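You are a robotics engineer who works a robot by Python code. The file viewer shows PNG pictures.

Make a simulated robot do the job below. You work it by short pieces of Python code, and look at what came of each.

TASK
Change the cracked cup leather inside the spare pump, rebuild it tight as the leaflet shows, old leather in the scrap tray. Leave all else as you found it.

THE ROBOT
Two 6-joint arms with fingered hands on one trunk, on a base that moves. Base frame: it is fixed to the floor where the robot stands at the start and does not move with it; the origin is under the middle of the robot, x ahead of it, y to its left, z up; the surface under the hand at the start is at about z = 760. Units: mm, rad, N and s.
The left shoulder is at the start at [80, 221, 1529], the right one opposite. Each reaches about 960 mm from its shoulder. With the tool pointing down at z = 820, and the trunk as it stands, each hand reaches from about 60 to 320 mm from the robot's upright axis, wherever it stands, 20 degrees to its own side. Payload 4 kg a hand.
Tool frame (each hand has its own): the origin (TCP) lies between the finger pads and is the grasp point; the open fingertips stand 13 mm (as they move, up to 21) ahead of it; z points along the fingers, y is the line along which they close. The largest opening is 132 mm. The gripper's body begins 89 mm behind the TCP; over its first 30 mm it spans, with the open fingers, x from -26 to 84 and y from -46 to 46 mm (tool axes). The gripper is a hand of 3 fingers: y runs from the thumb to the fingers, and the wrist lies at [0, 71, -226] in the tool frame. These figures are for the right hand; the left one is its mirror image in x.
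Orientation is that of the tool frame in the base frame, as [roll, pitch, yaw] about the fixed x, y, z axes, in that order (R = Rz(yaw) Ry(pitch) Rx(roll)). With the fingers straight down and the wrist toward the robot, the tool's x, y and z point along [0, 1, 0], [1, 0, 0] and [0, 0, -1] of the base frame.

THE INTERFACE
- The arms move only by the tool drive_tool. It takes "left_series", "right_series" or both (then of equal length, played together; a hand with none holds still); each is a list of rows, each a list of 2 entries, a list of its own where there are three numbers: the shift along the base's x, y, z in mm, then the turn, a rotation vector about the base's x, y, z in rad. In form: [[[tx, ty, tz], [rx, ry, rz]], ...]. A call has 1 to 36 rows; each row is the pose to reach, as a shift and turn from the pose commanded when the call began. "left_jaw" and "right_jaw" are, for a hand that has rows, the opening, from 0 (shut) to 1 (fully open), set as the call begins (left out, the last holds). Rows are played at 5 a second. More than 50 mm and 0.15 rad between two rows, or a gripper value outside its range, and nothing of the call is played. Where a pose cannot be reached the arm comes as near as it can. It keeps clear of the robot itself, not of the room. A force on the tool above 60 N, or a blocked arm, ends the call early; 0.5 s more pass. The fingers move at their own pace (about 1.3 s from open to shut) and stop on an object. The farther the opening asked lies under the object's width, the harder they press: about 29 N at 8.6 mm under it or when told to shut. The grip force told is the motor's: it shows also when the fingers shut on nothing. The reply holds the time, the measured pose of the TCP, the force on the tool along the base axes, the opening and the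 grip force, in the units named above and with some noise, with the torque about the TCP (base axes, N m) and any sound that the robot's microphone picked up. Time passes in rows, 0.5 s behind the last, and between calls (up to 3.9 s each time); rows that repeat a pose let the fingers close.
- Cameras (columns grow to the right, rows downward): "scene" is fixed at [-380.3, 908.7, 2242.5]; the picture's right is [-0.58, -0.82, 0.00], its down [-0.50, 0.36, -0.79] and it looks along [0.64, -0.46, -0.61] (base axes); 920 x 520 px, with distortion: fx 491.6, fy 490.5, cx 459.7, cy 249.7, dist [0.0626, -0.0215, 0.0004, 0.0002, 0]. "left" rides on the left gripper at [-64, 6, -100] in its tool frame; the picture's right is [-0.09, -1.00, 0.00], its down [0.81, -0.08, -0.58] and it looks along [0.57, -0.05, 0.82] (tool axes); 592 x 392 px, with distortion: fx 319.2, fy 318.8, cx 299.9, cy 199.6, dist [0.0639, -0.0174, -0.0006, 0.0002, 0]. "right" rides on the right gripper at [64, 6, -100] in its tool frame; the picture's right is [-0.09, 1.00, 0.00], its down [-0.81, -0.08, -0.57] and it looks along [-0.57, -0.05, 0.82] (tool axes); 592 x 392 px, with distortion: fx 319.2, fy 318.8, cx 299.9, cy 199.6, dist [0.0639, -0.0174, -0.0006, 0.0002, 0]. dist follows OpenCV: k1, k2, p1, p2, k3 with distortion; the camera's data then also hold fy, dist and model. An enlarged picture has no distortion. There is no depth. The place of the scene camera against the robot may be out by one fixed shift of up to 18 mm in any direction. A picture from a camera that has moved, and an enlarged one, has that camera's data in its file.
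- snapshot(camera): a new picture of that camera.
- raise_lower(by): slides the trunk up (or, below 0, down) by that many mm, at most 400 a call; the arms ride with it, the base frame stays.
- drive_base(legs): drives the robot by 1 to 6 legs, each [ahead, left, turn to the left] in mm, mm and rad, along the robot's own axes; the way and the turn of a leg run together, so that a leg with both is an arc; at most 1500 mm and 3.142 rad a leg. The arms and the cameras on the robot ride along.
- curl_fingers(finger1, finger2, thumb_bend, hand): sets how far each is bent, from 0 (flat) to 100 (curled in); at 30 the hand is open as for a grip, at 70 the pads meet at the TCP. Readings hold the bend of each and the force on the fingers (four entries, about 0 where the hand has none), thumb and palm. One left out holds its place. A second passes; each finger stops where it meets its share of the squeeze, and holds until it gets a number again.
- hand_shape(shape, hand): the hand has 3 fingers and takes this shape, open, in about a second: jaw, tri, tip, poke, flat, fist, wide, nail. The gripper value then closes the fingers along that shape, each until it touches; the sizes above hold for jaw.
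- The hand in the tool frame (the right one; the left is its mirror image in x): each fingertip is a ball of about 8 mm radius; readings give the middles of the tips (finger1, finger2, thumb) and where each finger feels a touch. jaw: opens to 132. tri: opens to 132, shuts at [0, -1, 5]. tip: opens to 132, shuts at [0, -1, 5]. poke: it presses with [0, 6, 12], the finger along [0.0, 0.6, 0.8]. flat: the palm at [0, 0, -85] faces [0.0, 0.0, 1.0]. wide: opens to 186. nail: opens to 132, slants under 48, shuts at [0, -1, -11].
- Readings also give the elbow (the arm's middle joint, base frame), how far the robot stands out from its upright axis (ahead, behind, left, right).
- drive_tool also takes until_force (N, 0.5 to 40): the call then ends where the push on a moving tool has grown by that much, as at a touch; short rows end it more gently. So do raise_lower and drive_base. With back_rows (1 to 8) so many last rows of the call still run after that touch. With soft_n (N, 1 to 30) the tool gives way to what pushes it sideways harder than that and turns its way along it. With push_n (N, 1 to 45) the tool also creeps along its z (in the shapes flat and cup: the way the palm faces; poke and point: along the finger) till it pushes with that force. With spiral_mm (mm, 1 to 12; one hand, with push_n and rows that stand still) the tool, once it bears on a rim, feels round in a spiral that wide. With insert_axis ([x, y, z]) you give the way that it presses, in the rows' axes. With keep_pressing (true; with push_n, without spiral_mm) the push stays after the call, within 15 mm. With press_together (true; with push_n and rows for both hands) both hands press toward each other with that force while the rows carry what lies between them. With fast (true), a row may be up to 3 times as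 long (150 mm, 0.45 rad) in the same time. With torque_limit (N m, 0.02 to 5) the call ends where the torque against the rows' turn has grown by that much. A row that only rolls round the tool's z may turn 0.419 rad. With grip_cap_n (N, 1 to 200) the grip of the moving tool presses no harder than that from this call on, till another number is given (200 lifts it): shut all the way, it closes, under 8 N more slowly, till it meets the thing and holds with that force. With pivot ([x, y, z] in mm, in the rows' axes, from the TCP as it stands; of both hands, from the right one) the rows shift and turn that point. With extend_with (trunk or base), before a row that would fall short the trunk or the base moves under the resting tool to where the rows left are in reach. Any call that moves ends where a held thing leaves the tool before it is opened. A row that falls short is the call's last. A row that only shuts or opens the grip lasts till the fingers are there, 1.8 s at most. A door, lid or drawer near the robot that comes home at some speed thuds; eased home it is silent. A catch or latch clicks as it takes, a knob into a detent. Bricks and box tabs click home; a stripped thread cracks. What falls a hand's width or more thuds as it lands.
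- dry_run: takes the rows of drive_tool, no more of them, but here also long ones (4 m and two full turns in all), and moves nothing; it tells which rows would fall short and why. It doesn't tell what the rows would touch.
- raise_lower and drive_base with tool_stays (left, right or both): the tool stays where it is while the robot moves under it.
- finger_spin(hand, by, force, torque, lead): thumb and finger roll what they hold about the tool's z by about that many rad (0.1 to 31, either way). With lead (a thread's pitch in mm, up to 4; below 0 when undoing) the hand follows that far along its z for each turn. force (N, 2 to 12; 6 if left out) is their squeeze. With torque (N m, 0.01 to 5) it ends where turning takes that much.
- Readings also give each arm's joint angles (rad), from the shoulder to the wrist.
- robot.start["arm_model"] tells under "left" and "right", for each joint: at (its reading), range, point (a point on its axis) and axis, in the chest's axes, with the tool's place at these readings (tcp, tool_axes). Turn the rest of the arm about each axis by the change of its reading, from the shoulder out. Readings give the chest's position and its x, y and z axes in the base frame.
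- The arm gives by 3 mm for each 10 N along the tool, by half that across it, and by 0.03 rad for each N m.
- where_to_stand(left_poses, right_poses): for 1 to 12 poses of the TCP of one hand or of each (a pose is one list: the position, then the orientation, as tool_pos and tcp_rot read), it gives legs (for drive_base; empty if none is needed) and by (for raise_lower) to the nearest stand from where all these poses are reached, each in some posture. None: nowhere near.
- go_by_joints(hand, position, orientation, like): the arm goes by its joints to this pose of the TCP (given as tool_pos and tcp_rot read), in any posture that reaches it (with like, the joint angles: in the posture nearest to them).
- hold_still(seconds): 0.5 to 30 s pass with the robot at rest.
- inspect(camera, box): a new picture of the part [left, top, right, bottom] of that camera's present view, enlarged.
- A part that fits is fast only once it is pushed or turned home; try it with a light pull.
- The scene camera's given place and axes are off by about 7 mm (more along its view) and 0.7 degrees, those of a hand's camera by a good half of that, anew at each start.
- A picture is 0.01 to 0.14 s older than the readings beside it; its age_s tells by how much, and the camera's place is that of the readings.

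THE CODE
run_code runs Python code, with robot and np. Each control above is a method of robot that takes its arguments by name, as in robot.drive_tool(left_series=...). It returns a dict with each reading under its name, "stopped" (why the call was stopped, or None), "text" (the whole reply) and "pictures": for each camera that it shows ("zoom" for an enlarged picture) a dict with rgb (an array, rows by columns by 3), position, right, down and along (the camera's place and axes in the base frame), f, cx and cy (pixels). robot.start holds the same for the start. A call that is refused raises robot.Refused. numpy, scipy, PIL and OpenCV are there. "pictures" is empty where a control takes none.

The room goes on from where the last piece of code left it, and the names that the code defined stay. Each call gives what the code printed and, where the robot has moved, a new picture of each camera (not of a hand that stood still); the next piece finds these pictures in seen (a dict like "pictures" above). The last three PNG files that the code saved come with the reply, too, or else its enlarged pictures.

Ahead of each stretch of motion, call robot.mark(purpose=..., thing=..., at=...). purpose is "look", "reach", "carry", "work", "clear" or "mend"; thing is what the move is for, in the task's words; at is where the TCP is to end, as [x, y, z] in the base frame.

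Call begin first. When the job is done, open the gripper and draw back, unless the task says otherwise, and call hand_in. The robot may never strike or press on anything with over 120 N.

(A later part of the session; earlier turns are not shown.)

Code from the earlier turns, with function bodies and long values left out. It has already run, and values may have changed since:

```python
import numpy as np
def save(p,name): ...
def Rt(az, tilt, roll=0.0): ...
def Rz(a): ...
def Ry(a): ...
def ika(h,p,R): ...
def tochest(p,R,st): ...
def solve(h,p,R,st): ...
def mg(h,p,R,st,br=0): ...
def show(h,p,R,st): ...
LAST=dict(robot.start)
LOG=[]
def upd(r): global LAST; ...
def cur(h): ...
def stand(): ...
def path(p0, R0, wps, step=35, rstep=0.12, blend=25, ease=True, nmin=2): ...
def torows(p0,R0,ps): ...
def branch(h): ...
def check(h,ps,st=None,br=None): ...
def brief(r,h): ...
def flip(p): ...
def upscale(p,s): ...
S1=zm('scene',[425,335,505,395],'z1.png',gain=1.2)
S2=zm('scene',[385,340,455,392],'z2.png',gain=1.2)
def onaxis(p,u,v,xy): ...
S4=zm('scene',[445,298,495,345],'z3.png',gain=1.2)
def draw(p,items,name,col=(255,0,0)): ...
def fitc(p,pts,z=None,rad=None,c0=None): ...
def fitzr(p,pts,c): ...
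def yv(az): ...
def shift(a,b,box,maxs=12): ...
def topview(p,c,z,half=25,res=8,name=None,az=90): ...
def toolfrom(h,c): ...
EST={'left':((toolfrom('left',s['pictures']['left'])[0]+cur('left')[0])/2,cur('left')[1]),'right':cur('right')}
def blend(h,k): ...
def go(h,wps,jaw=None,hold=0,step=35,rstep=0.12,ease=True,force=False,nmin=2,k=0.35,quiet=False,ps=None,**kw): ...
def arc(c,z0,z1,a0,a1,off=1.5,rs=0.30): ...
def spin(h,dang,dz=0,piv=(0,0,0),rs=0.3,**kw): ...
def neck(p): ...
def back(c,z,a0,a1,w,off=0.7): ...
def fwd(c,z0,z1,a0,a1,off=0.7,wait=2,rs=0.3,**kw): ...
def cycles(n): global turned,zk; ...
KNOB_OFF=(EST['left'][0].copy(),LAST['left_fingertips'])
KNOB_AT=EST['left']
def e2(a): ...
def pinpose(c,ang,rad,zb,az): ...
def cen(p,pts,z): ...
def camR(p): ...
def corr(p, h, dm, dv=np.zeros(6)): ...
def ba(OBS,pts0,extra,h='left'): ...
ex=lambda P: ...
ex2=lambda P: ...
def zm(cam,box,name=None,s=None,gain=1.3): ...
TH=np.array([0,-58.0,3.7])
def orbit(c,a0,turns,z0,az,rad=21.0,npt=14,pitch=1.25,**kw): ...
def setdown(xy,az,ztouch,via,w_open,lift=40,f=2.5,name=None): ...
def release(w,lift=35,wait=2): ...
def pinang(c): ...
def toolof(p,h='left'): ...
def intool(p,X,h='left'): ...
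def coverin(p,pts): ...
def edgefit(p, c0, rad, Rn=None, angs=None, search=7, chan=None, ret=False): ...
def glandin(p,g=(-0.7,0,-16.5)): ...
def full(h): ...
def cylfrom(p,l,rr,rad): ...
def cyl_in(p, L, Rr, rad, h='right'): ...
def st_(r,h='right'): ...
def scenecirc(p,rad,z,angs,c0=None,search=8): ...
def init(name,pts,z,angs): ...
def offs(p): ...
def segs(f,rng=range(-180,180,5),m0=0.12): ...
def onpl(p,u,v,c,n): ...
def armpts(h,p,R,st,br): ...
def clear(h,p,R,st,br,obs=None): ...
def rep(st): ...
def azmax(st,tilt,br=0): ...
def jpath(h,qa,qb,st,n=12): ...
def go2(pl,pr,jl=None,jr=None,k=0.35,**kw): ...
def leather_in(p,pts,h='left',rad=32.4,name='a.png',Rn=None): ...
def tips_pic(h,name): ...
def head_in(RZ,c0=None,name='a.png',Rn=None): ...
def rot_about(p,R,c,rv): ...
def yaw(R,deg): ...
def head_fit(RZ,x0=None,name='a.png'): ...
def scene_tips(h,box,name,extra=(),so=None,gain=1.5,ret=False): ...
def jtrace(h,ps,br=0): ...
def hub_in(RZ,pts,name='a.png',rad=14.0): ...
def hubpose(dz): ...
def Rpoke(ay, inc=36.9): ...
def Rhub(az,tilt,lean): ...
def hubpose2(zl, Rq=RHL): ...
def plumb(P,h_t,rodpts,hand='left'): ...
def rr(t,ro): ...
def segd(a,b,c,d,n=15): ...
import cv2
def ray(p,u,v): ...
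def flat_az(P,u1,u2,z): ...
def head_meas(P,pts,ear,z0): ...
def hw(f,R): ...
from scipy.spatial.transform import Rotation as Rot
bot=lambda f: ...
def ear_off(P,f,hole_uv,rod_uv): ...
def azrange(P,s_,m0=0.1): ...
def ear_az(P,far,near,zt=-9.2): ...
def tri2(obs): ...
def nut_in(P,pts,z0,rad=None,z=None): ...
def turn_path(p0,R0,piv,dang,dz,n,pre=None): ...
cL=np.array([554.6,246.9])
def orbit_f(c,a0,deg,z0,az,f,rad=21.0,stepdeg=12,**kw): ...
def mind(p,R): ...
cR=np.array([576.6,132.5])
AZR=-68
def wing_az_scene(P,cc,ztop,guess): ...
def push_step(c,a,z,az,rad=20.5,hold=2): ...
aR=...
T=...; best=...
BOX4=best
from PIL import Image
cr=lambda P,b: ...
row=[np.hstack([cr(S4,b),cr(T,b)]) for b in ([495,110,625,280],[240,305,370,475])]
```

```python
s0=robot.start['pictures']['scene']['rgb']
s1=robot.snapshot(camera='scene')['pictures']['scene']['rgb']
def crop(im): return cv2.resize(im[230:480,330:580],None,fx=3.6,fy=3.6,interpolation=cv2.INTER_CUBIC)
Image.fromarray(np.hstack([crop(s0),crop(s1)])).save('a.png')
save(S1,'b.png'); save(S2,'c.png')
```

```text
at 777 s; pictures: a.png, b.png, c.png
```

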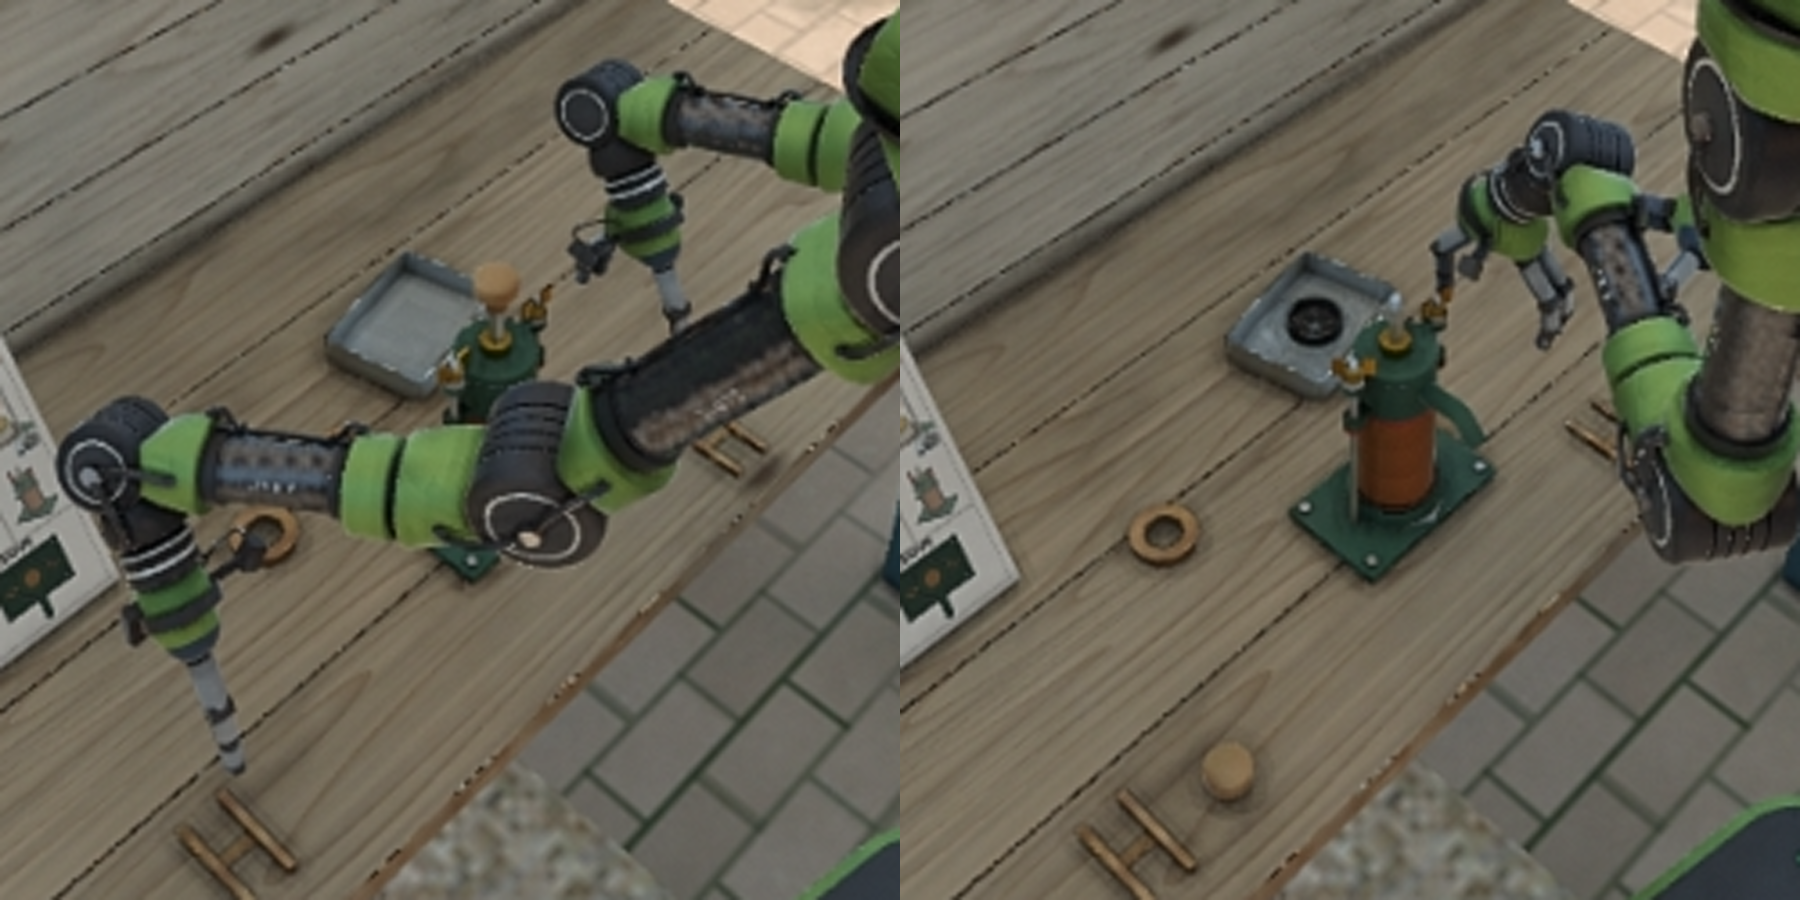

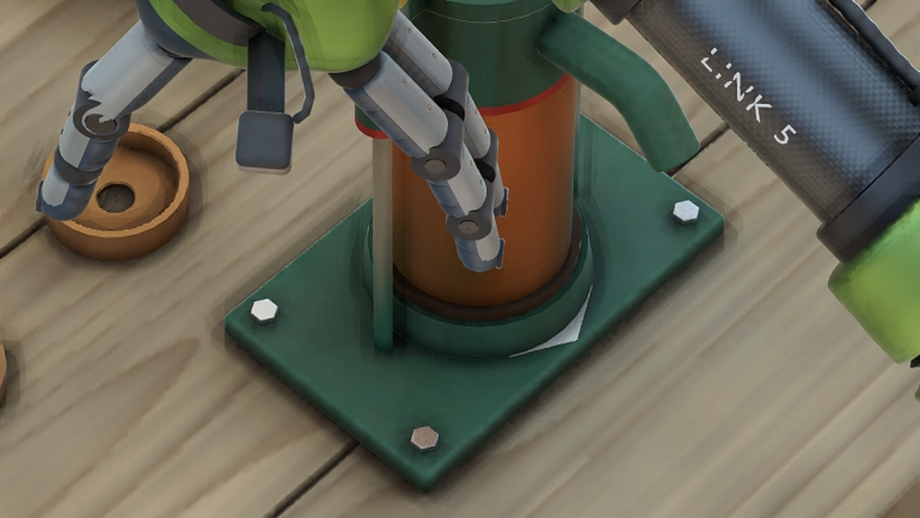

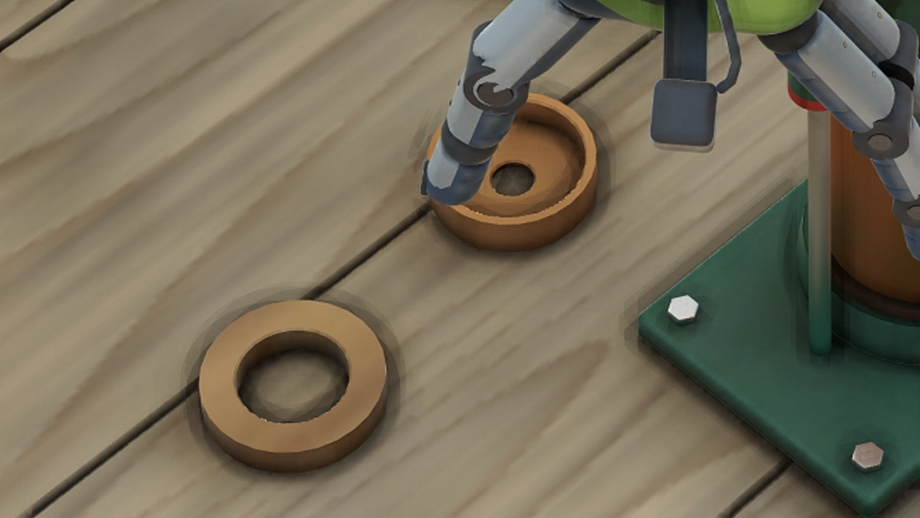

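```python
print(len(LOG)); print([k for k in LOG[10].keys()])
for i,l in enumerate(LOG[:110]):
    try:
        R=Rot.from_euler('xyz',l['left_tcp_rot']).as_matrix()
        az=np.degrees(np.arctan2(R[1,0],R[0,0]))
        tk=[k for k in l if 'left' in k and 'torque' in k]
        print(i,round(l.get('time',0),1),np.round(l['left_tool_pos'],1),round(az,1),'op',l.get('left_opening'),'F',l.get('left_contact_force'),[l[k] for k in tk],l['stopped'])
    except Exception as e: print(i,e)
```

```text
None
27 0 [ 564.4  188.1 1072.6] -81.1 op None F [0.0, 0.1, 0.3] [[0.02, 0.03, 0.02]] None
28 0 [ 565.5  187.6 1072.5] 3.9 op None F [1.7, -2.5, 0.6] [[-0.14, -0.03, -0.08]] None
29 0 [ 562.7  188.7 1073. ] -81.2 op None F [-0.1, 0.2, -0.3] [[-0.05, 0.01, 0.01]] None
30 0 [ 564.2  185.2 1071.4] 4.2 op None F [4.0, -2.0, -1.0] [[-0.13, -0.04, -0.06]] None
31 0 [ 563.9  187.8 1073.7] -81.1 op None F [-0.4, 0.2, -0.1] [[0.0, -0.02, 0.0]] None
32 0 [ 564.   187.1 1072. ] 4.2 op None F [2.0, -1.7, -0.2] [[-0.16, -0.04, -0.04]] None
33 0 [ 563.5  189.4 1073.9] -81.0 op None F [0.0, -0.2, -0.4] [[0.05, 0.03, -0.04]] None
34 0 [ 566.2  188.  1073.1] 4.2 op None F [7.5, -1.2, -0.2] [[-0.14, -0.04, -0.03]] None
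35 0 [ 564.6  187.3 1073.3] -81.1 op None F [0.2, 0.2, -0.9] [[0.03, -0.02, 0.01]] None
36 0 [ 568.1  187.4 1074.1] 3.8 op None F [7.8, -0.6, -0.2] [[-0.14, -0.05, -0.05]] None
37 0 [ 563.5  187.6 1074.5] -81.0 op None F [0.3, 0.7, -0.7] [[-0.03, -0.01, -0.04]] None
38 0 [ 565.2  186.9 1074.4] 4.2 op None F [5.8, -1.3, -0.2] [[-0.09, -0.05, -0.07]] None
39 0 [ 562.6  188.  1072.9] -81.4 op None F [0.3, 0.5, 0.1] [[-0.01, 0.0, 0.03]] None
40 0 [ 565.9  185.3 1074.9] 4.3 op None F [5.4, -2.6, -0.1] [[-0.21, -0.09, -0.06]] None
41 0 [ 562.1  188.  1074.9] -80.9 op None F [0.4, 0.3, 0.1] [[0.02, -0.03, -0.01]] None
42 0 [ 565.9  186.8 1074.3] 4.2 op None F [8.3, -2.3, 1.0] [[-0.21, -0.05, -0.07]] None
43 0 [ 563.3  187.9 1075.1] -81.1 op None F [0.1, 0.4, -0.2] [[0.01, 0.0, -0.02]] None
44 0 [ 563.5  185.4 1073.4] 4.3 op None F [3.2, -2.0, 0.0] [[-0.07, -0.07, -0.01]] None
45 0 [ 562.3  190.2 1074.9] -81.3 op None F [-0.1, 0.3, -0.2] [[-0.02, 0.01, -0.01]] None
46 0 [ 563.6  186.8 1074.8] 4.1 op None F [0.7, -2.7, 0.4] [[-0.1, -0.02, -0.01]] None
47 0 [ 563.3  189.6 1074.7] -81.2 op None F [-0.4, -0.2, 0.2] [[0.06, -0.03, -0.02]] None
48 0 [ 563.3  187.6 1075.5] 4.1 op None F [3.1, -2.3, -0.3] [[-0.08, -0.08, -0.02]] None
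49 0 [ 564.   188.6 1075.4] -81.1 op None F [0.6, 1.1, -0.2] [[0.02, 0.0, 0.01]] None
50 0 [ 564.7  186.7 1076. ] 4.4 op None F [3.1, -2.0, 0.3] [[-0.07, -0.07, 0.0]] None
51 0 [ 565.4  189.4 1101.6] -12.0 op None F [-0.1, 0.5, 0.1] [[-0.02, -0.01, 0.02]] None
52 0 [389.8 492.8 805.4] -20.2 op None F [0.3, 0.2, -0.4] [[0.01, 0.02, 0.01]] None
53 0 [389.8 495.  791.5] -20.2 op None F [0.1, -1.0, 1.9] [[0.0, 0.03, -0.04]] stopped in row 9 (left hand): the force on the tool changed by as much as was asked; the commanded pose now lies on the row's line, as far along as the tool got
54 0 [389.4 496.  836.5] -20.2 op None F [0.7, 0.0, 1.1] [[-0.06, 0.0, 0.01]] None
55 0 [ 529.6  219.1 1043. ] -39.8 op None F [0.4, 0.6, -0.3] [[0.02, -0.01, 0.01]] None
56 0 [ 529.   218.7 1005.3] -39.8 op None F [0.4, 0.0, 0.5] [[0.02, -0.02, -0.01]] None
57 0 [ 504.5  219.  1005.3] -40.5 op None F [2.4, 1.0, 1.0] [[0.03, -0.02, -0.04]] None
58 0 [ 503.8  219.3 1006.3] -40.2 op None F [1.6, 1.3, -0.2] [[-0.01, -0.02, -0.02]] None
59 0 [ 505.6  219.9 1008.6] -40.3 op None F [1.3, 0.2, -0.6] [[-0.06, 0.02, -0.01]] None
60 0 [ 504.3  220.3 1009. ] -40.2 op None F [0.2, 0.0, 1.3] [[-0.01, 0.0, -0.05]] None
61 0 [ 512.2  180.2 1034.7] -40.2 op None F [-0.3, 1.2, 0.1] [[-0.01, 0.01, 0.0]] None
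62 0 [ 553.3  245.6 1035.6] -62.9 op None F [-0.2, -1.3, -1.1] [[-0.03, 0.01, 0.0]] None
63 0 [ 554.9  247.1 1001.8] -65.4 op None F [0.4, -0.1, -0.1] [[-0.02, -0.04, 0.0]] None
64 0 [ 554.2  247.8 1002.1] -65.4 op None F [0.5, 0.5, 0.2] [[-0.02, 0.0, -0.02]] None
65 0 [ 556.9  246.  1032.9] -65.4 op None F [0.3, -0.4, 0.4] [[-0.02, 0.0, 0.03]] None
66 0 [395.4 405.4 780.7] -25.1 op None F [0.7, -0.4, -1.0] [[0.01, 0.03, 0.01]] None
67 0 [395.1 405.7 772.7] -25.1 op None F [-1.0, -0.6, 2.1] [[-0.02, 0.02, -0.03]] stopped in row 6 (left hand): the force on the tool changed by as much as was asked; the commanded pose now lies on the row's line, as far along as the tool got
68 0 [396.2 404.1 809. ] -25.1 op None F [0.6, -0.1, 0.0] [[0.0, 0.01, 0.01]] None
69 0 [395.2 404.3 808.9] -25.1 op None F [0.3, -0.4, 0.3] [[0.02, 0.03, -0.04]] None
70 0 [ 513.    85.8 1033. ] -59.8 op None F [0.1, 0.1, 0.2] [[-0.01, 0.03, -0.02]] None
71 0 [ 512.9   86.1 1006.7] -59.8 op None F [0.1, 0.1, 0.1] [[0.0, -0.03, 0.01]] None
72 0 [ 534.3   85.6 1004.5] -60.4 op None F [-1.3, -0.6, -0.6] [[-0.03, 0.07, -0.04]] None
73 0 [ 527.4  125.4 1008. ] -60.5 op None F [1.6, -0.3, 0.9] [[0.0, -0.03, -0.04]] None
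74 0 [ 529.5  124.4 1033.9] -60.0 op None F [0.7, 0.7, 0.8] [[0.01, 0.02, 0.0]] None
75 0 [ 575.4  132.4 1032.8] -66.1 op None F [0.6, -0.5, -0.5] [[0.02, 0.0, -0.02]] None
76 0 [ 577.9  133.6 1002.6] -65.1 op None F [0.1, 0.3, 0.8] [[-0.01, -0.05, -0.01]] None
77 0 [ 577.9  133.8 1002.2] -65.1 op None F [0.5, 0.0, -0.7] [[0.01, 0.02, 0.02]] None
78 0 [ 578.5  134.1 1034.3] -65.1 op None F [0.3, -0.3, -0.5] [[0.02, 0.0, 0.01]] None
79 0 [406.1 321.6 782.8] -25.4 op None F [-0.2, -0.3, -0.6] [[0.0, -0.03, 0.0]] None
80 0 [406.2 322.6 772.9] -25.4 op None F [0.1, -0.2, -0.1] [[0.02, 0.01, -0.01]] stopped in row 7 (left hand): the force on the tool changed by as much as was asked; the commanded pose now lies on the row's line, as far along as the tool got
81 0 [403.9 322.  809.2] -25.4 op None F [0.4, -0.1, -0.4] [[0.01, 0.01, -0.02]] None
82 0 [ 550.7  246.8 1035.4] -65.5 op None F [0.3, -1.1, -0.9] [[0.0, 0.06, -0.02]] None
83 0 [566.5 189.2 993.9] -69.8 op None F [-0.7, 1.2, 3.7] [[-0.02, 0.11, -0.03]] None
84 0 [566.7 189.9 993.7] -69.8 op None F [1.2, 0.7, 1.0] [[-0.02, 0.01, -0.03]] None
85 0 [ 568.2  187.3 1005.8] -69.7 op None F [0.2, -3.5, 3.9] [[-0.42, 0.1, 0.14]] stopped in row 5 (left hand): the force on the tool changed by as much as was asked; the commanded pose now lies on the row's line, as far along as the tool got
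86 0 [563.2 192.3 976.1] -70.1 op None F [0.7, 0.1, -0.1] [[0.0, 0.06, 0.02]] None
87 0 [563.1 189.9 977.2] -70.4 op None F [-3.2, 1.6, 3.9] [[-0.03, 0.2, -0.06]] None
88 0 [563.5 192.3 981. ] -70.5 op None F [1.5, 5.3, -1.3] [[0.03, 0.02, -0.14]] None
89 0 [565.6 193.3 991.7] -71.3 op None F [-0.4, 0.7, 0.8] [[-0.03, -0.02, -0.02]] None
90 0 [566.8 189.8 971.4] -69.6 op None F [-0.1, 7.3, 27.4] [[-0.25, 1.61, -0.43]] None
91 0 [564.5 189.6 969.1] -69.4 op None F [-0.4, 6.9, 24.5] [[-0.23, 1.41, -0.38]] None
92 0 [562.5 187.8 975.6] -68.7 op None F [0.1, 0.1, 3.4] [[-0.07, 0.17, -0.01]] None
93 0 [565.  188.  976.4] -42.2 op None F [-0.1, -0.1, -0.1] [[-0.02, 0.04, -0.01]] None
94 0 [566.  188.  973.8] -42.2 op None F [0.8, 0.3, 2.1] [[0.0, -0.01, -0.04]] None
95 0 [565.8 188.4 973.6] -42.3 op None F [2.5, -1.7, 1.3] [[0.0, -0.04, -0.02]] None
96 0 [564.3 188.6 976.8] -42.2 op None F [2.1, -1.4, -4.8] [[-0.03, -0.02, 0.01]] None
97 0 [566.3 188.  991.6] -42.2 op None F [-0.2, -0.2, -4.2] [[-0.05, -0.01, 0.0]] None
98 0 [566.8 188.4 992.1] -42.2 op None F [0.5, -0.6, -5.4] [[0.02, -0.03, 0.0]] None
99 0 [ 567.1  188.6 1077.4] -42.2 op None F [0.3, 0.2, -5.4] [[-0.01, 0.0, 0.03]] None
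100 0 [ 391.   591.1 1039.7] -7.8 op None F [0.7, 0.1, -4.6] [[0.0, -0.01, 0.02]] None
101 0 [390.7 590.  823.2] -7.8 op None F [-0.1, 0.4, -5.8] [[0.0, 0.01, -0.04]] None
102 0 [391.3 590.6 792.5] -7.8 op None F [-0.9, 0.4, -6.0] [[0.0, 0.03, -0.03]] None
103 0 [390.9 591.9 777.9] -7.8 op None F [0.0, -0.1, -5.1] [[-0.05, -0.02, 0.01]] stopped in row 14 (left hand): the force on the tool changed by as much as was asked; the commanded pose now lies on the row's line, as far along as the tool got
104 0 [390.7 592.  830. ] -7.8 op None F [0.0, 0.2, 0.0] [[0.03, -0.01, 0.02]] None
105 0 [391.8 591.7 829.9] -7.8 op None F [-0.4, -0.7, -0.6] [[0.02, -0.01, 0.0]] None
106 0 [391.8 591.7 830. ] -7.8 op None F [0.5, 0.1, 0.2] [[-0.03, -0.01, 0.01]] None
107 0 [392.2 591.2 830.2] -7.8 op None F [0.3, -0.3, -0.7] [[0.01, -0.01, -0.01]] None
108 0 [392.1 591.2 830.2] -7.8 op None F [-0.5, 0.3, 0.8] [[0.02, -0.01, 0.03]] None
109 0 [392.1 589.6 830.3] -7.8 op None F [0.4, 0.0, 0.3] [[0.03, -0.02, 0.01]] None
at 777 s; pictures: none, as the robot has not moved
```

```python
for i,l in enumerate(LOG[:28]):
    R=Rot.from_euler('xyz',l['left_tcp_rot']).as_matrix()
    az=np.degrees(np.arctan2(R[1,0],R[0,0]))
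    tk=[k for k in l if 'left' in k and 'torque' in k]
    print(i,np.round(l['left_tool_pos'],1),round(az,1),'F',l.get('left_contact_force'),[l[k] for k in tk],l['stopped'])
print(LOG[5].keys())
for i in list(range(2,8))+[56,57,58,71,72]:
    print(i,LOG[i]['text'][:700].replace('\n',' | ')); print()
```

```text
idth: 71.9 | left_gripper_force: 0.1 | left_shape: tip | left_bend: [48.0, 48.0, 48.0] | left_finger forces: [0.0, 0.1, 0.0, 0.0, 0.0, 0.0] | left_fingertips: [[-12.1, 43.7, 5.2], [12.1, 43.5, 5.0], [-0.2, -45.1, 3.5]] | left_joint angles: [-0.188, 0.286, 0.0, 1.904, -0.611, -1.763, -2.335] | left_elbow: [218.5, 195.5, 1182.7] | right_tool_pos: [560.1, 13.5, 932.7] | right_tcp_rot: [-3.139, 0.003, 1.57] | right_contact_force: [0.6, -0.8, -0.3] | right_torque: [0.0, 0.02, 0.01] | right_grip_width: 131.9 | right_gripper_force: 0.1 | right_shape: jaw | right_bend:

3 t: 9.5 | left_tool_pos: [562.3, 191.1, 1071.0] | left_tcp_rot: [3.139, -0.001, -0.699] | left_contact_force: [0.5, -0.3, -0.4] | left_torque: [0.03, 0.0, -0.02] | left_grip_width: 50.6 | left_gripper_force: 0.1 | left_shape: tip | left_bend: [54.0, 54.0, 55.0] | left_finger forces: [0.0, 0.0, 0.0, 0.0, 0.1, 0.0] | left_fingertips: [[-11.6, 33.5, 4.7], [11.8, 33.6, 5.3], [0.5, -34.0, 4.0]] | left_joint angles: [-0.192, 0.227, 0.0, 1.829, -0.597, -1.649, -2.25] | left_elbow: [198.1, 199.3, 1171.8] | right_tool_pos: [560.1, 13.4, 932.6] | right_tcp_rot: [-3.139, 0.003, 1.57] | right_contact_force: [-0.4, 0.0, 0.4] | right_torque: [0.0, 0.03, 0.0] | right_grip_width: 131.9 | right_gripper_force: 0.1 | right_shape: jaw | right_bend: [3

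4 t: 64.4 | left_tool_pos: [562.8, 188.5, 1071.9] | left_tcp_rot: [3.122, -0.006, -0.537] | left_contact_force: [0.0, 0.2, -0.1] | left_mean force: [-0.64, -0.33, -0.26] | left_torque: [0.03, 0.02, 0.02] | left_grip_width: 46.0 | left_gripper_force: 0.1 | left_shape: tip | left_bend: [56.0, 56.0, 56.0] | left_finger forces: [0.0, 0.0, 0.0, 0.1, 0.0, 0.0] | left_fingertips: [[-11.8, 30.7, 5.0], [12.3, 31.3, 6.1], [-0.2, -32.8, 4.0]] | left_joint angles: [-0.197, 0.255, 0.0, 1.798, -0.642, -1.74, -2.119] | left_elbow: [209.3, 194.7, 1174.7] | right_tool_pos: [560.3, 13.4, 932.9] | right_tcp_rot: [-3.139, 0.003, 1.57] | right_contact_force: [-1.1, 0.0, -0.2] | right_mean force: [-0.04, -0.03, 0.08] | right_torque: [0.03, -0.01, 0.0

5 t: 66.5 | left_tool_pos: [564.0, 193.4, 1069.2] | left_tcp_rot: [3.14, -0.007, -1.325] | left_contact_force: [0.0, -0.3, -0.3] | left_torque: [-0.01, -0.03, 0.0] | left_grip_width: 53.0 | left_gripper_force: 0.0 | left_shape: tip | left_bend: [54.0, 54.0, 54.0] | left_finger forces: [0.1, 0.0, 0.1, 0.0, 0.0, 0.0] | left_fingertips: [[-11.9, 35.2, 5.0], [11.6, 34.9, 5.7], [0.3, -36.0, 3.8]] | left_joint angles: [-0.108, 0.154, 0.0, 1.922, -0.225, -1.408, -2.824] | left_elbow: [173.5, 211.0, 1167.1] | right_tool_pos: [560.3, 13.5, 933.0] | right_tcp_rot: [-3.139, 0.003, 1.57] | right_contact_force: [0.2, 0.0, -0.4] | right_torque: [-0.01, 0.01, -0.02] | right_grip_width: 131.9 | right_gripper_force: 0.2 | right_shape: jaw | right_be

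6 t: 68.0 | left_tool_pos: [562.3, 193.5, 1067.9] | left_tcp_rot: [3.14, -0.007, -1.324] | left_contact_force: [0.1, -1.3, 0.8] | left_torque: [-0.01, -0.03, 0.02] | left_grip_width: 53.0 | left_gripper_force: 0.2 | left_shape: tip | left_bend: [54.0, 54.0, 54.0] | left_finger forces: [0.0, 0.1, 0.1, 0.0, 0.0, 0.0] | left_fingertips: [[-11.9, 35.2, 5.0], [11.6, 34.9, 5.7], [0.3, -36.0, 3.8]] | left_joint angles: [-0.108, 0.108, 0.0, 1.812, -0.234, -1.257, -2.787] | left_elbow: [158.0, 212.0, 1213.9] | right_tool_pos: [560.4, 12.9, 987.9] | right_tcp_rot: [-3.139, 0.003, 1.57] | right_contact_force: [0.3, -0.7, -0.1] | right_torque: [0.0, -0.02, 0.01] | right_grip_width: 131.9 | right_gripper_force: 0.0 | right_shape: jaw | right_ben

7 t: 70.1 | left_tool_pos: [563.6, 191.7, 1069.1] | left_tcp_rot: [3.141, 0.005, -1.325] | left_contact_force: [-0.1, 1.1, 0.7] | left_mean force: [0.21, 0.54, 0.04] | left_torque: [0.01, 0.05, -0.02] | left_grip_width: 37.1 | left_gripper_force: 20.0 | left_shape: tip | left_bend: [62.0, 60.0, 57.0] | left_finger forces: [8.4, 9.1, 0.0, 0.0, 17.8, 0.1] | left_fingertips: [[-11.6, 21.9, 5.9], [12.5, 24.2, 5.6], [-0.2, -28.3, 3.0]] | left_touch: [[-7.7, 16.4, 4.7], [10.0, 19.7, 4.9], [0.2, -21.6, 4.0]] | left_joint angles: [-0.115, 0.115, 0.0, 1.806, -0.246, -1.264, -2.787] | left_elbow: [163.2, 213.1, 1214.8] | right_tool_pos: [560.5, 13.1, 988.1] | right_tcp_rot: [-3.139, 0.003, 1.57] | right_contact_force: [-0.5, -0.7, 1.5] | 

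56 t: 203.1 | left_tool_pos: [529.0, 218.7, 1005.3] | left_tcp_rot: [-3.136, -0.003, -0.695] | left_contact_force: [0.4, 0.0, 0.5] | left_torque: [0.02, -0.02, -0.01] | left_grip_width: 98.6 | left_gripper_force: 0.0 | left_shape: tip | left_bend: [40.0, 40.0, 40.0] | left_finger forces: [0.0, 0.0, 0.1, 0.1, 0.0, 0.0] | left_fingertips: [[-11.5, 56.8, 5.7], [11.9, 56.7, 5.5], [-0.7, -57.9, 4.0]] | left_joint angles: [-0.143, 0.061, 0.0, 1.684, -0.599, -1.363, -2.11] | left_elbow: [140.7, 211.3, 1211.1] | right_tool_pos: [559.9, 14.0, 987.2] | right_tcp_rot: [-3.139, 0.003, 1.57] | right_contact_force: [0.3, -0.7, -0.5] | right_torque: [0.01, -0.04, 0.01] | right_grip_width: 131.9 | right_gripper_force: 0.1 | right_shape: jaw | right_

57 t: 205.6 | left_tool_pos: [504.5, 219.0, 1005.3] | left_tcp_rot: [3.139, -0.001, -0.706] | left_contact_force: [2.4, 1.0, 1.0] | left_torque: [0.03, -0.02, -0.04] | left_grip_width: 98.6 | left_gripper_force: 0.0 | left_shape: tip | left_bend: [40.0, 40.0, 40.0] | left_finger forces: [0.1, 0.1, 0.0, 0.0, 1.9, 0.0] | left_fingertips: [[-11.5, 56.8, 5.7], [11.9, 56.7, 5.5], [-0.7, -57.9, 4.0]] | left_touch: [-, -, [2.4, -51.4, 1.9]] | left_joint angles: [-0.148, -0.003, 0.0, 1.756, -0.588, -1.372, -2.122] | left_elbow: [114.9, 214.1, 1208.1] | right_tool_pos: [559.9, 14.2, 987.2] | right_tcp_rot: [-3.139, 0.003, 1.57] | right_contact_force: [0.0, -0.5, -0.7] | right_torque: [0.01, -0.01, 0.02] | right_grip_width: 131.9 | right_gri

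58 t: 211.8 | left_tool_pos: [503.8, 219.3, 1006.3] | left_tcp_rot: [3.139, -0.001, -0.701] | left_contact_force: [1.6, 1.3, -0.2] | left_torque: [-0.01, -0.02, -0.02] | left_grip_width: 97.9 | left_gripper_force: 0.1 | left_shape: tip | left_bend: [40.0, 40.0, 41.0] | left_finger forces: [0.1, 0.0, 0.0, 0.0, 1.8, 0.0] | left_fingertips: [[-11.5, 56.8, 5.7], [11.9, 56.7, 5.5], [-0.7, -57.9, 4.0]] | left_touch: [-, -, [2.3, -50.3, 2.1]] | left_joint angles: [-0.147, -0.003, 0.0, 1.761, -0.588, -1.379, -2.122] | left_elbow: [115.6, 213.0, 1208.8] | right_tool_pos: [559.9, 14.3, 987.2] | right_tcp_rot: [-3.139, 0.003, 1.57] | right_contact_force: [-0.7, -0.6, -0.7] | right_torque: [-0.02, -0.03, -0.02] | right_grip_width: 131.9 | righ

71 t: 248.6 | left_tool_pos: [512.9, 86.1, 1006.7] | left_tcp_rot: [3.138, 0.002, -1.043] | left_contact_force: [0.1, 0.1, 0.1] | left_torque: [0.0, -0.03, 0.01] | left_grip_width: 97.5 | left_gripper_force: 0.1 | left_shape: tip | left_bend: [40.0, 41.0, 40.0] | left_finger forces: [0.1, 0.0, 0.0, 0.1, 0.0, 0.0] | left_fingertips: [[-11.4, 56.7, 5.2], [12.0, 58.0, 4.5], [-0.1, -57.5, 3.3]] | left_joint angles: [-0.433, 0.066, 0.0, 1.676, -0.572, -1.337, -2.164] | left_elbow: [137.5, 191.5, 1211.4] | right_tool_pos: [700.9, -80.1, 1114.3] | right_tcp_rot: [-3.129, 1.398, -1.906] | right_contact_force: [-0.3, -0.5, -0.6] | right_torque: [-0.03, -0.02, -0.01] | right_grip_width: 131.9 | right_gripper_force: 0.1 | right_shape: jaw | rig

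72 t: 251.3 | left_tool_pos: [534.3, 85.6, 1004.5] | left_tcp_rot: [-3.137, 0.007, -1.055] | left_contact_force: [-1.3, -0.6, -0.6] | left_torque: [-0.03, 0.07, -0.04] | left_grip_width: 96.7 | left_gripper_force: 0.0 | left_shape: tip | left_bend: [40.0, 41.0, 41.0] | left_finger forces: [0.0, 0.0, 0.0, 0.1, 2.0, 0.0] | left_fingertips: [[-11.4, 56.7, 5.2], [12.0, 58.0, 4.5], [-0.1, -57.5, 3.3]] | left_touch: [-, -, [-5.2, -66.9, 4.3]] | left_joint angles: [-0.414, 0.12, 0.0, 1.607, -0.571, -1.309, -2.182] | left_elbow: [155.1, 183.8, 1216.1] | right_tool_pos: [700.9, -80.4, 1114.2] | right_tcp_rot: [-3.129, 1.398, -1.906] | right_contact_force: [0.6, -0.1, 0.0] | right_torque: [-0.04, 0.03, -0.01] | right_grip_width: 131.9 | righ
at 777 s; pictures: none, as the robot has not moved
```

```python
for i,l in enumerate(LOG[:22]):
    R=Rot.from_euler('xyz',l['left_tcp_rot']).as_matrix()
    az=np.degrees(np.arctan2(R[1,0],R[0,0]))
    print(i,l['t'],np.round(l['left_tool_pos'],1),round(az,1),'w',l['left_grip_width'],l['left_gripper_force'],'F',l.get('left_contact_force'),l['left_torque'],(l['stopped'] or '')[:80])
print(LOG[4]['text'][-600:])
print(LAST['left_shape'],KNOB_OFF,KNOB_AT)
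for i in (49,50,51,52,53,54): print(i,LOG[i]['left_grip_width'],LOG[i]['left_gripper_force'],LOG[i]['left_fingertips'],LOG[i].get('left_touch'),LOG[i]['left_shape'])
```

```text
0 4.2 [ 455.1  363.3 1044.2] -39.9 w 131.6 0.0 F [0.5, -0.1, -0.3] [0.0, -0.03, -0.01] 
1 5.1 [ 453.8  363.7 1043.8] -39.9 w 131.6 0.2 F [-0.5, -1.0, 0.0] [-0.01, 0.02, 0.0] 
2 8.1 [ 563.1  193.1 1119.8] -40.2 w 71.9 0.1 F [0.4, 0.5, -0.7] [-0.04, 0.02, -0.03] 
3 9.5 [ 562.3  191.1 1071. ] -40.0 w 50.6 0.1 F [0.5, -0.3, -0.4] [0.03, 0.0, -0.02] 
4 64.4 [ 562.8  188.5 1071.9] -30.8 w 46.0 0.1 F [0.0, 0.2, -0.1] [0.03, 0.02, 0.02] 
5 66.5 [ 564.   193.4 1069.2] -75.9 w 53.0 0.0 F [0.0, -0.3, -0.3] [-0.01, -0.03, 0.0] 
6 68.0 [ 562.3  193.5 1067.9] -75.9 w 53.0 0.2 F [0.1, -1.3, 0.8] [-0.01, -0.03, 0.02] 
7 70.1 [ 563.6  191.7 1069.1] -75.9 w 37.1 20.0 F [-0.1, 1.1, 0.7] [0.01, 0.05, -0.02] 
8 72.3 [ 562.3  188.9 1070.1] 4.1 w 36.4 28.0 F [-0.3, -1.3, -0.4] [-0.1, 0.0, 0.0] 
9 75.7 [ 563.3  189.6 1070.4] -81.0 w 49.6 0.0 F [0.7, -0.8, -0.3] [-0.02, -0.02, -0.02] 
10 77.9 [ 563.5  187.9 1069.8] 4.1 w 35.6 28.9 F [-2.4, -3.0, -0.6] [-0.16, 0.01, -0.04] 
11 80.7 [ 564.3  190.2 1071.6] -81.1 w 49.7 0.1 F [0.8, 0.0, -0.1] [0.0, 0.02, 0.01] 
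12 83.4 [ 564.4  188.  1070.5] 4.1 w 35.0 29.2 F [3.1, -3.6, -0.4] [-0.18, -0.1, -0.07] 
13 86.1 [ 564.6  190.6 1070.5] -81.0 w 49.2 0.1 F [0.2, -0.5, -0.1] [-0.04, 0.01, -0.02] 
14 88.2 [ 563.   187.4 1070.1] 4.1 w 34.9 29.0 F [-2.7, -3.7, -0.1] [-0.21, -0.03, -0.03] 
15 91.8 [ 563.2  189.9 1070.8] -81.3 w 49.7 0.1 F [-0.4, -0.3, -0.4] [0.01, -0.01, 0.02] 
16 93.9 [ 563.   187.5 1071.1] 4.0 w 36.0 28.6 F [-3.1, -2.8, -0.2] [-0.19, -0.03, -0.04] 
17 97.5 [ 565.7  188.  1071.6] -81.1 w 47.6 0.1 F [0.1, 0.2, 0.5] [0.04, -0.01, 0.0] 
18 99.6 [ 567.6  187.8 1072.1] 3.9 w 35.8 28.9 F [1.8, -1.2, 0.0] [-0.07, -0.01, -0.02] 
19 102.3 [ 563.5  188.3 1072.5] -80.9 w 47.4 0.2 F [0.3, 0.4, 0.5] [-0.01, 0.01, 0.0] 
20 104.4 [ 564.1  187.  1071.6] 4.1 w 34.7 29.0 F [1.2, -3.7, -1.1] [-0.25, -0.03, -0.05] 
21 107.1 [ 564.4  187.3 1072.2] -81.0 w 47.7 0.0 F [0.6, -0.7, -0.4] [-0.02, 0.0, -0.01] 
ght_grip_width: 131.9
right_gripper_force: 0.1
right_shape: jaw
right_bend: [30.0, 30.0, 30.0]
right_finger forces: [0.0, 0.0, 0.0, 0.0, 0.0, 0.1]
right_fingertips: [[11.2, 73.8, 4.6], [-12.2, 74.2, 5.6], [-0.1, -76.0, 4.5]]
right_joint angles: [-0.403, 0.689, 0.0, 0.686, 0.283, -2.018, 0.442]
right_elbow: [325.2, -116.0, 1264.2]
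trunk travel left (down, up): [-781.0, 59.0]
robot x, y, heading: [3.4, -1.0, 0.0]
stands out: [696.0, 290.0, 306.0, 314.0]
chest position: [3.9, 1.2, 1529.7]
chest axes: [[1.0, 0.0, -0.003], [0.0, 1.0, -0.0005], [0.003, 0.0005, 1.0]]
fingers rolled: -3.142
strokes: 6
jaw (array([ 565.13,  188.01, 1102.97]), [[-12.4, 21.2, 6.5], [11.6, 21.2, 5.3], [0.8, -29.4, 3.7]]) (array([389.8, 495. , 791.5]), array([[ 0.94, -0.34, -0.01],
       [-0.34, -0.94, -0.  ],
       [-0.01,  0.  , -1.  ]]))
49 47.8 0.0 [[-11.6, 32.3, 6.6], [12.3, 31.7, 4.7], [-0.2, -32.4, 3.1]] None tip
50 34.5 29.6 [[-12.4, 22.2, 6.3], [11.6, 21.2, 5.3], [0.8, -29.4, 3.7]] [[-10.0, 16.9, 6.1], [10.4, 17.2, 5.4], [0.0, -22.7, 4.1]] tip
51 34.5 29.4 [[-12.4, 21.2, 6.5], [11.6, 21.2, 5.3], [0.8, -29.4, 3.7]] [[-10.3, 16.8, 5.9], [9.0, 17.2, 6.3], [0.0, -23.2, 3.8]] tip
52 34.7 28.9 [[-11.6, 20.9, 4.4], [11.6, 21.2, 5.3], [0.8, -29.4, 3.7]] [[-10.4, 17.1, 6.1], [9.5, 17.3, 4.8], [-0.3, -23.4, 3.5]] tip
53 35.1 28.7 [[-11.6, 20.9, 4.4], [11.6, 21.2, 5.3], [0.8, -29.4, 3.7]] [[-10.1, 16.1, 6.0], [8.8, 16.6, 5.9], [-0.8, -24.1, 3.7]] tip
54 59.7 0.0 [[-11.0, 37.9, 5.2], [12.2, 38.2, 5.4], [-0.3, -38.1, 4.2]] None tip
at 777 s; pictures: none, as the robot has not moved
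```

```python
robot.mark(purpose='work',thing='right wing nut',at=[520,90,1005])
for i in range(3):
    aR-=14
    ft,an=push_step(cR,aR,1001.5,AZR)
    if ft>10.5: break
a=zm('right',[225,0,355,160],'a.png')
b=zm('scene',BOX4,'b.png',gain=1.0)
```

```text
cmd 282.0 thumb 290.5 22.4 1001.9 Ft 9.3 F [ 8.   5.3 -0.4] thumb f 8.2 []
cmd 268.0 thumb 281.2 21.8 1001.7 Ft 11.0 F [10.5  3.6 -1.3] thumb f 9.9 []
at 778 s; pictures: scene, left, a.png, b.png
```

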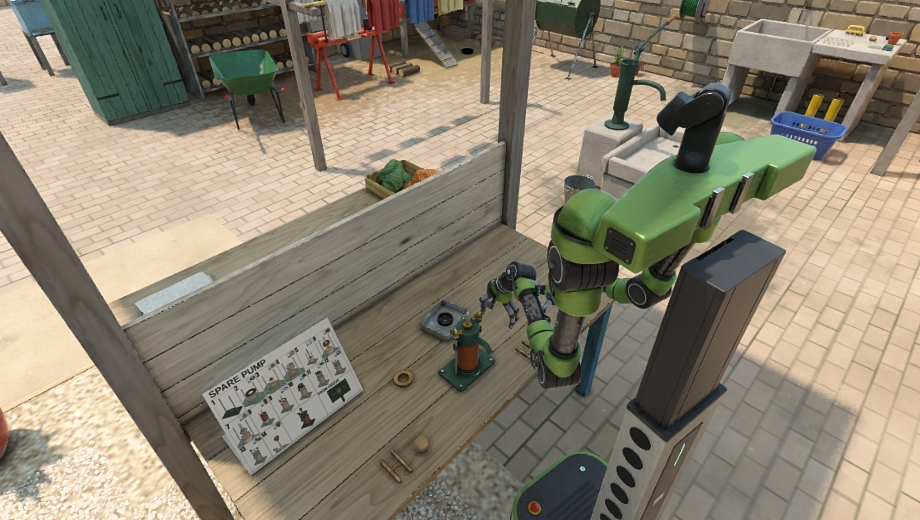

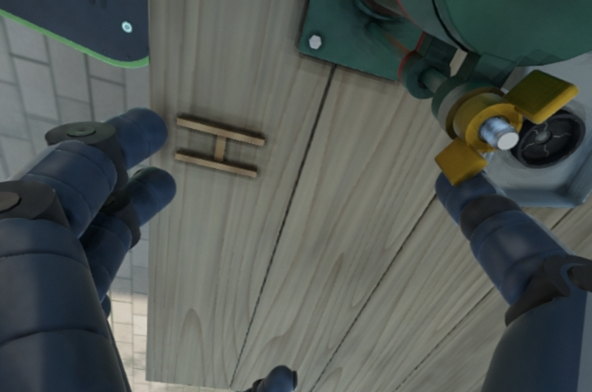

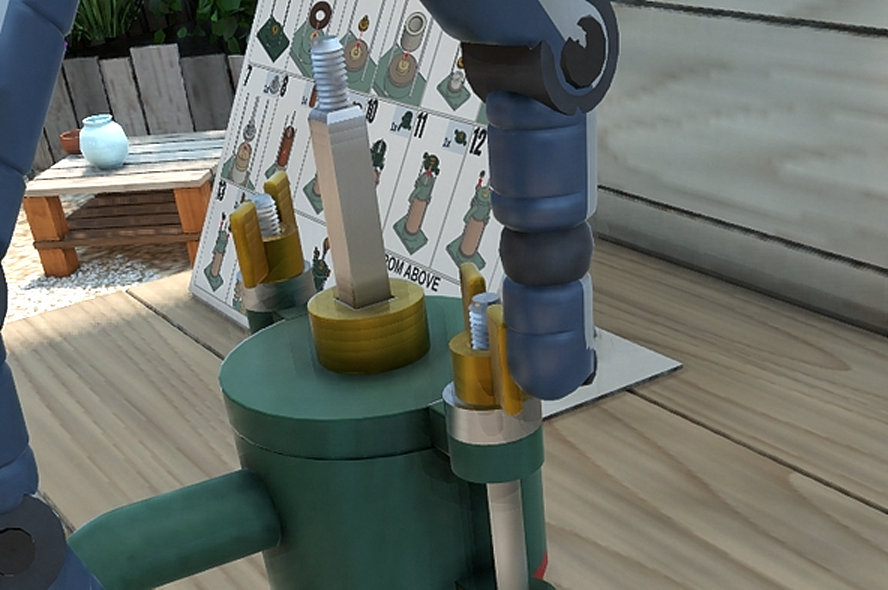

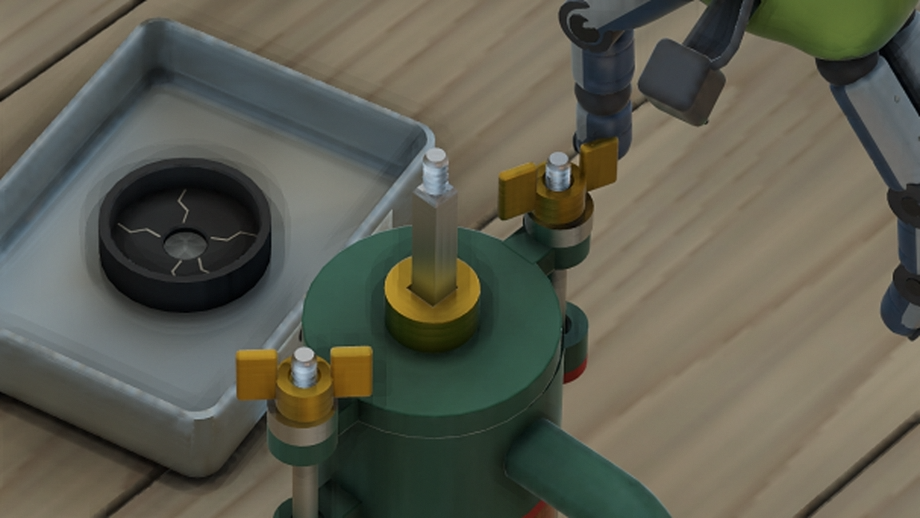

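```python
def thp(xy,zb,az): R=Rt(az,0); return (np.r_[xy,zb]-R@TH,R)
w=[pinpose(cR,303,22.5,1003,AZR)+(14,),pinpose(cR,308,22.5,1034,AZR)+(25,),thp([580,152],1069,-60),thp([558,232],1069,-43),pinpose(cL,103,21,1034,-40),pinpose(cL,103,20.5,1001.5,-40)+(18,)]
ps=path(*EST['left'],w)
print(check('left',ps).round(2))
print(np.array([p+R@TH for p,R in ps]).round(0))
robot.mark(purpose='reach',thing='left wing nut',at=ps[-1][0].round().tolist())
r=go('left',None,ps=ps)
print(pinang(cL))
a=zm('right',[200,0,330,130],'a.png')
b=zm('scene',BOX4,'b.png',gain=1.0)
```

```text
[0.69 0.67 0.64 0.56 0.5  0.47 0.44 0.51 0.56 0.6  0.62]
[[ 582.  113. 1002.]
 [ 589.  114. 1014.]
 [ 590.  118. 1037.]
 [ 582.  144. 1061.]
 [ 575.  172. 1069.]
 [ 567.  202. 1069.]
 [ 558.  231. 1069.]
 [ 553.  255. 1046.]
 [ 550.  267. 1026.]
 [ 550.  267. 1010.]
 [ 550.  267. 1002.]]
rows 11 margin 0.44 err [-1.41 -3.24 -1.4 ] [ -2.  -1. -15.]
t 781.2 stop None | pos [ 511.3  219.2 1003.8] x [ 0.76 -0.65  0.  ] z [ 0. -0. -1.] F [-0.7, 0.2, 0.8] T [0.03, 0.01, 0.05] w 97.4 gf 0.1 ff [0.1, 0.1, 0.0, 0.0, 0.6, 0.0]
   > left joints allow a turn about the tool's z of: [0.698, -0.873]
(np.float64(111.00800110532062), np.float64(16.586184619024227), np.float64(999.8661680345955))
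at 781 s; pictures: scene, left, a.png, b.png
```

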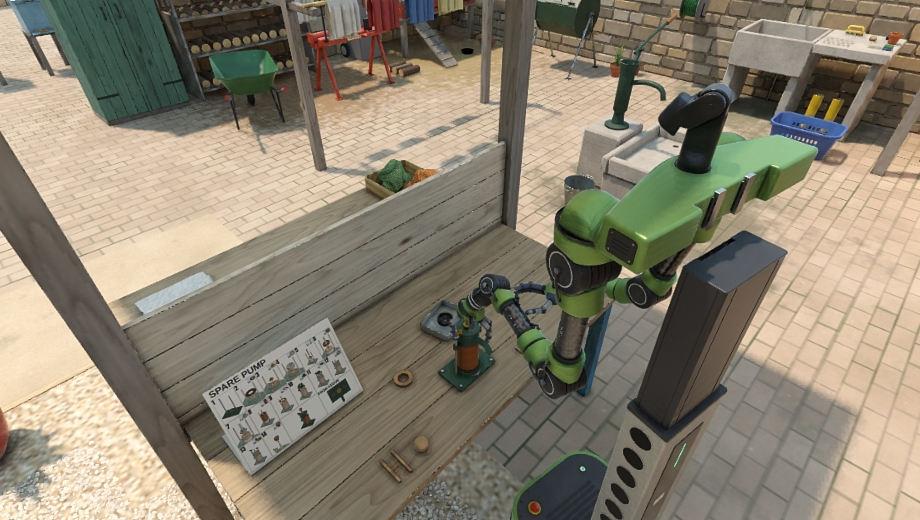

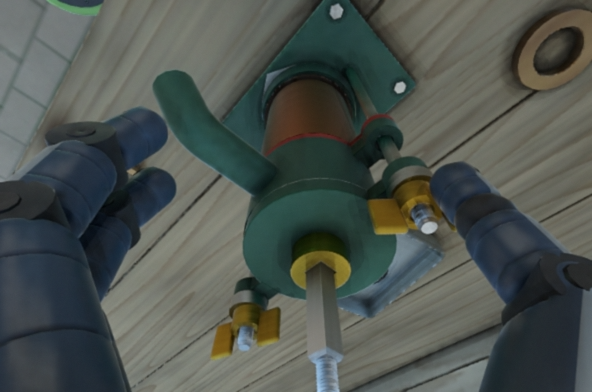

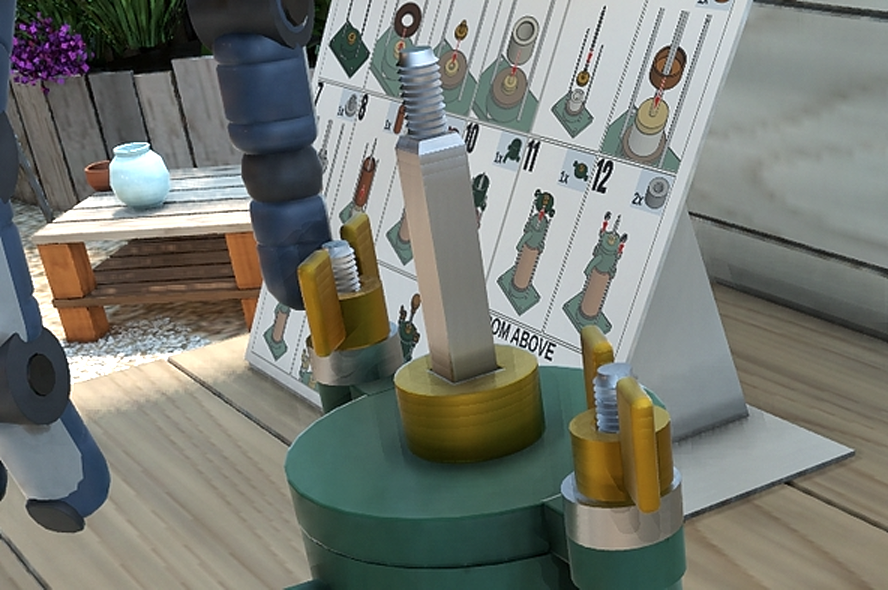

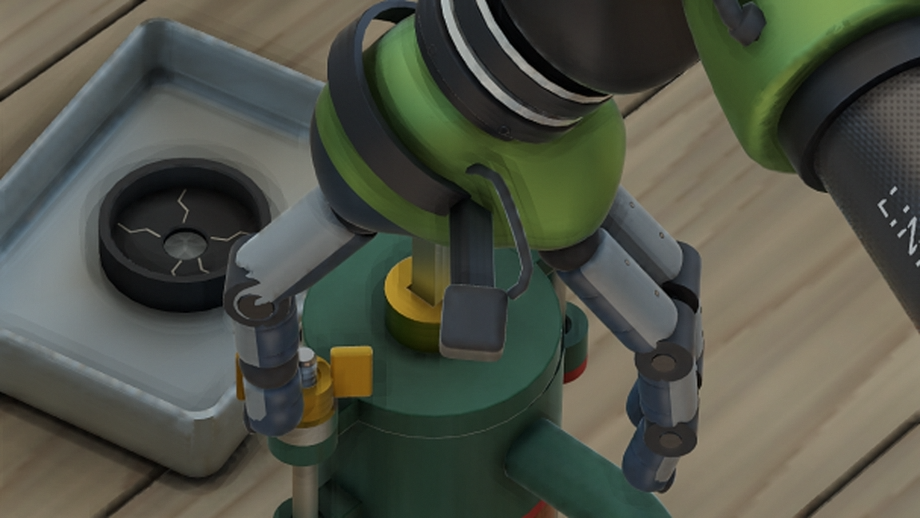

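```python
blend('left',0.75)
robot.mark(purpose='work',thing='left wing nut',at=pinpose(cL,30,20.5,1001.5,-40)[0].round().tolist())
r=orbit_f(cL,104,-132,1001.5,-40,9.5,rad=21.0,stepdeg=12)
print(pinang(cL),[l for l in r['text'].split('\n') if 'heard' in l])
a=zm('right',[200,0,330,130],'a.png')
b=zm('scene',BOX4,'b.png',gain=1.0)
```

```text
rows 11 margin 0.59 err [-15.46  28.79   0.4 ] [ 5.  7. 17.]
t 782.8 stop stopped in row 5 (left hand): the force on the tool changed by as much as was asked; the commanded pose now lies on the row's line, as far along as the tool got | pos [ 520.4  221.4 1005.6] x [ 0.78 -0.63 -0.01] z [-0.01  0.01 -1.  ] F [-4.7, 1.1, 1.3] T [0.04, 0.0, 0.24] w 96.8 gf 0.1 ff [0.0, 0.0, 0.1, 0.0, 4.9, 0.0]
   > left joints allow a turn about the tool's z of: [0.698, -1.047]
   > stopped in row 5 (left hand): the force on the tool changed by as much as was asked; the commanded pose now lies on the row's line, as far along as the tool got
(np.float64(84.61575144110721), np.float64(19.042283018703213), np.float64(1001.8662203505742)) []
at 783 s; pictures: scene, left, a.png, b.png
```

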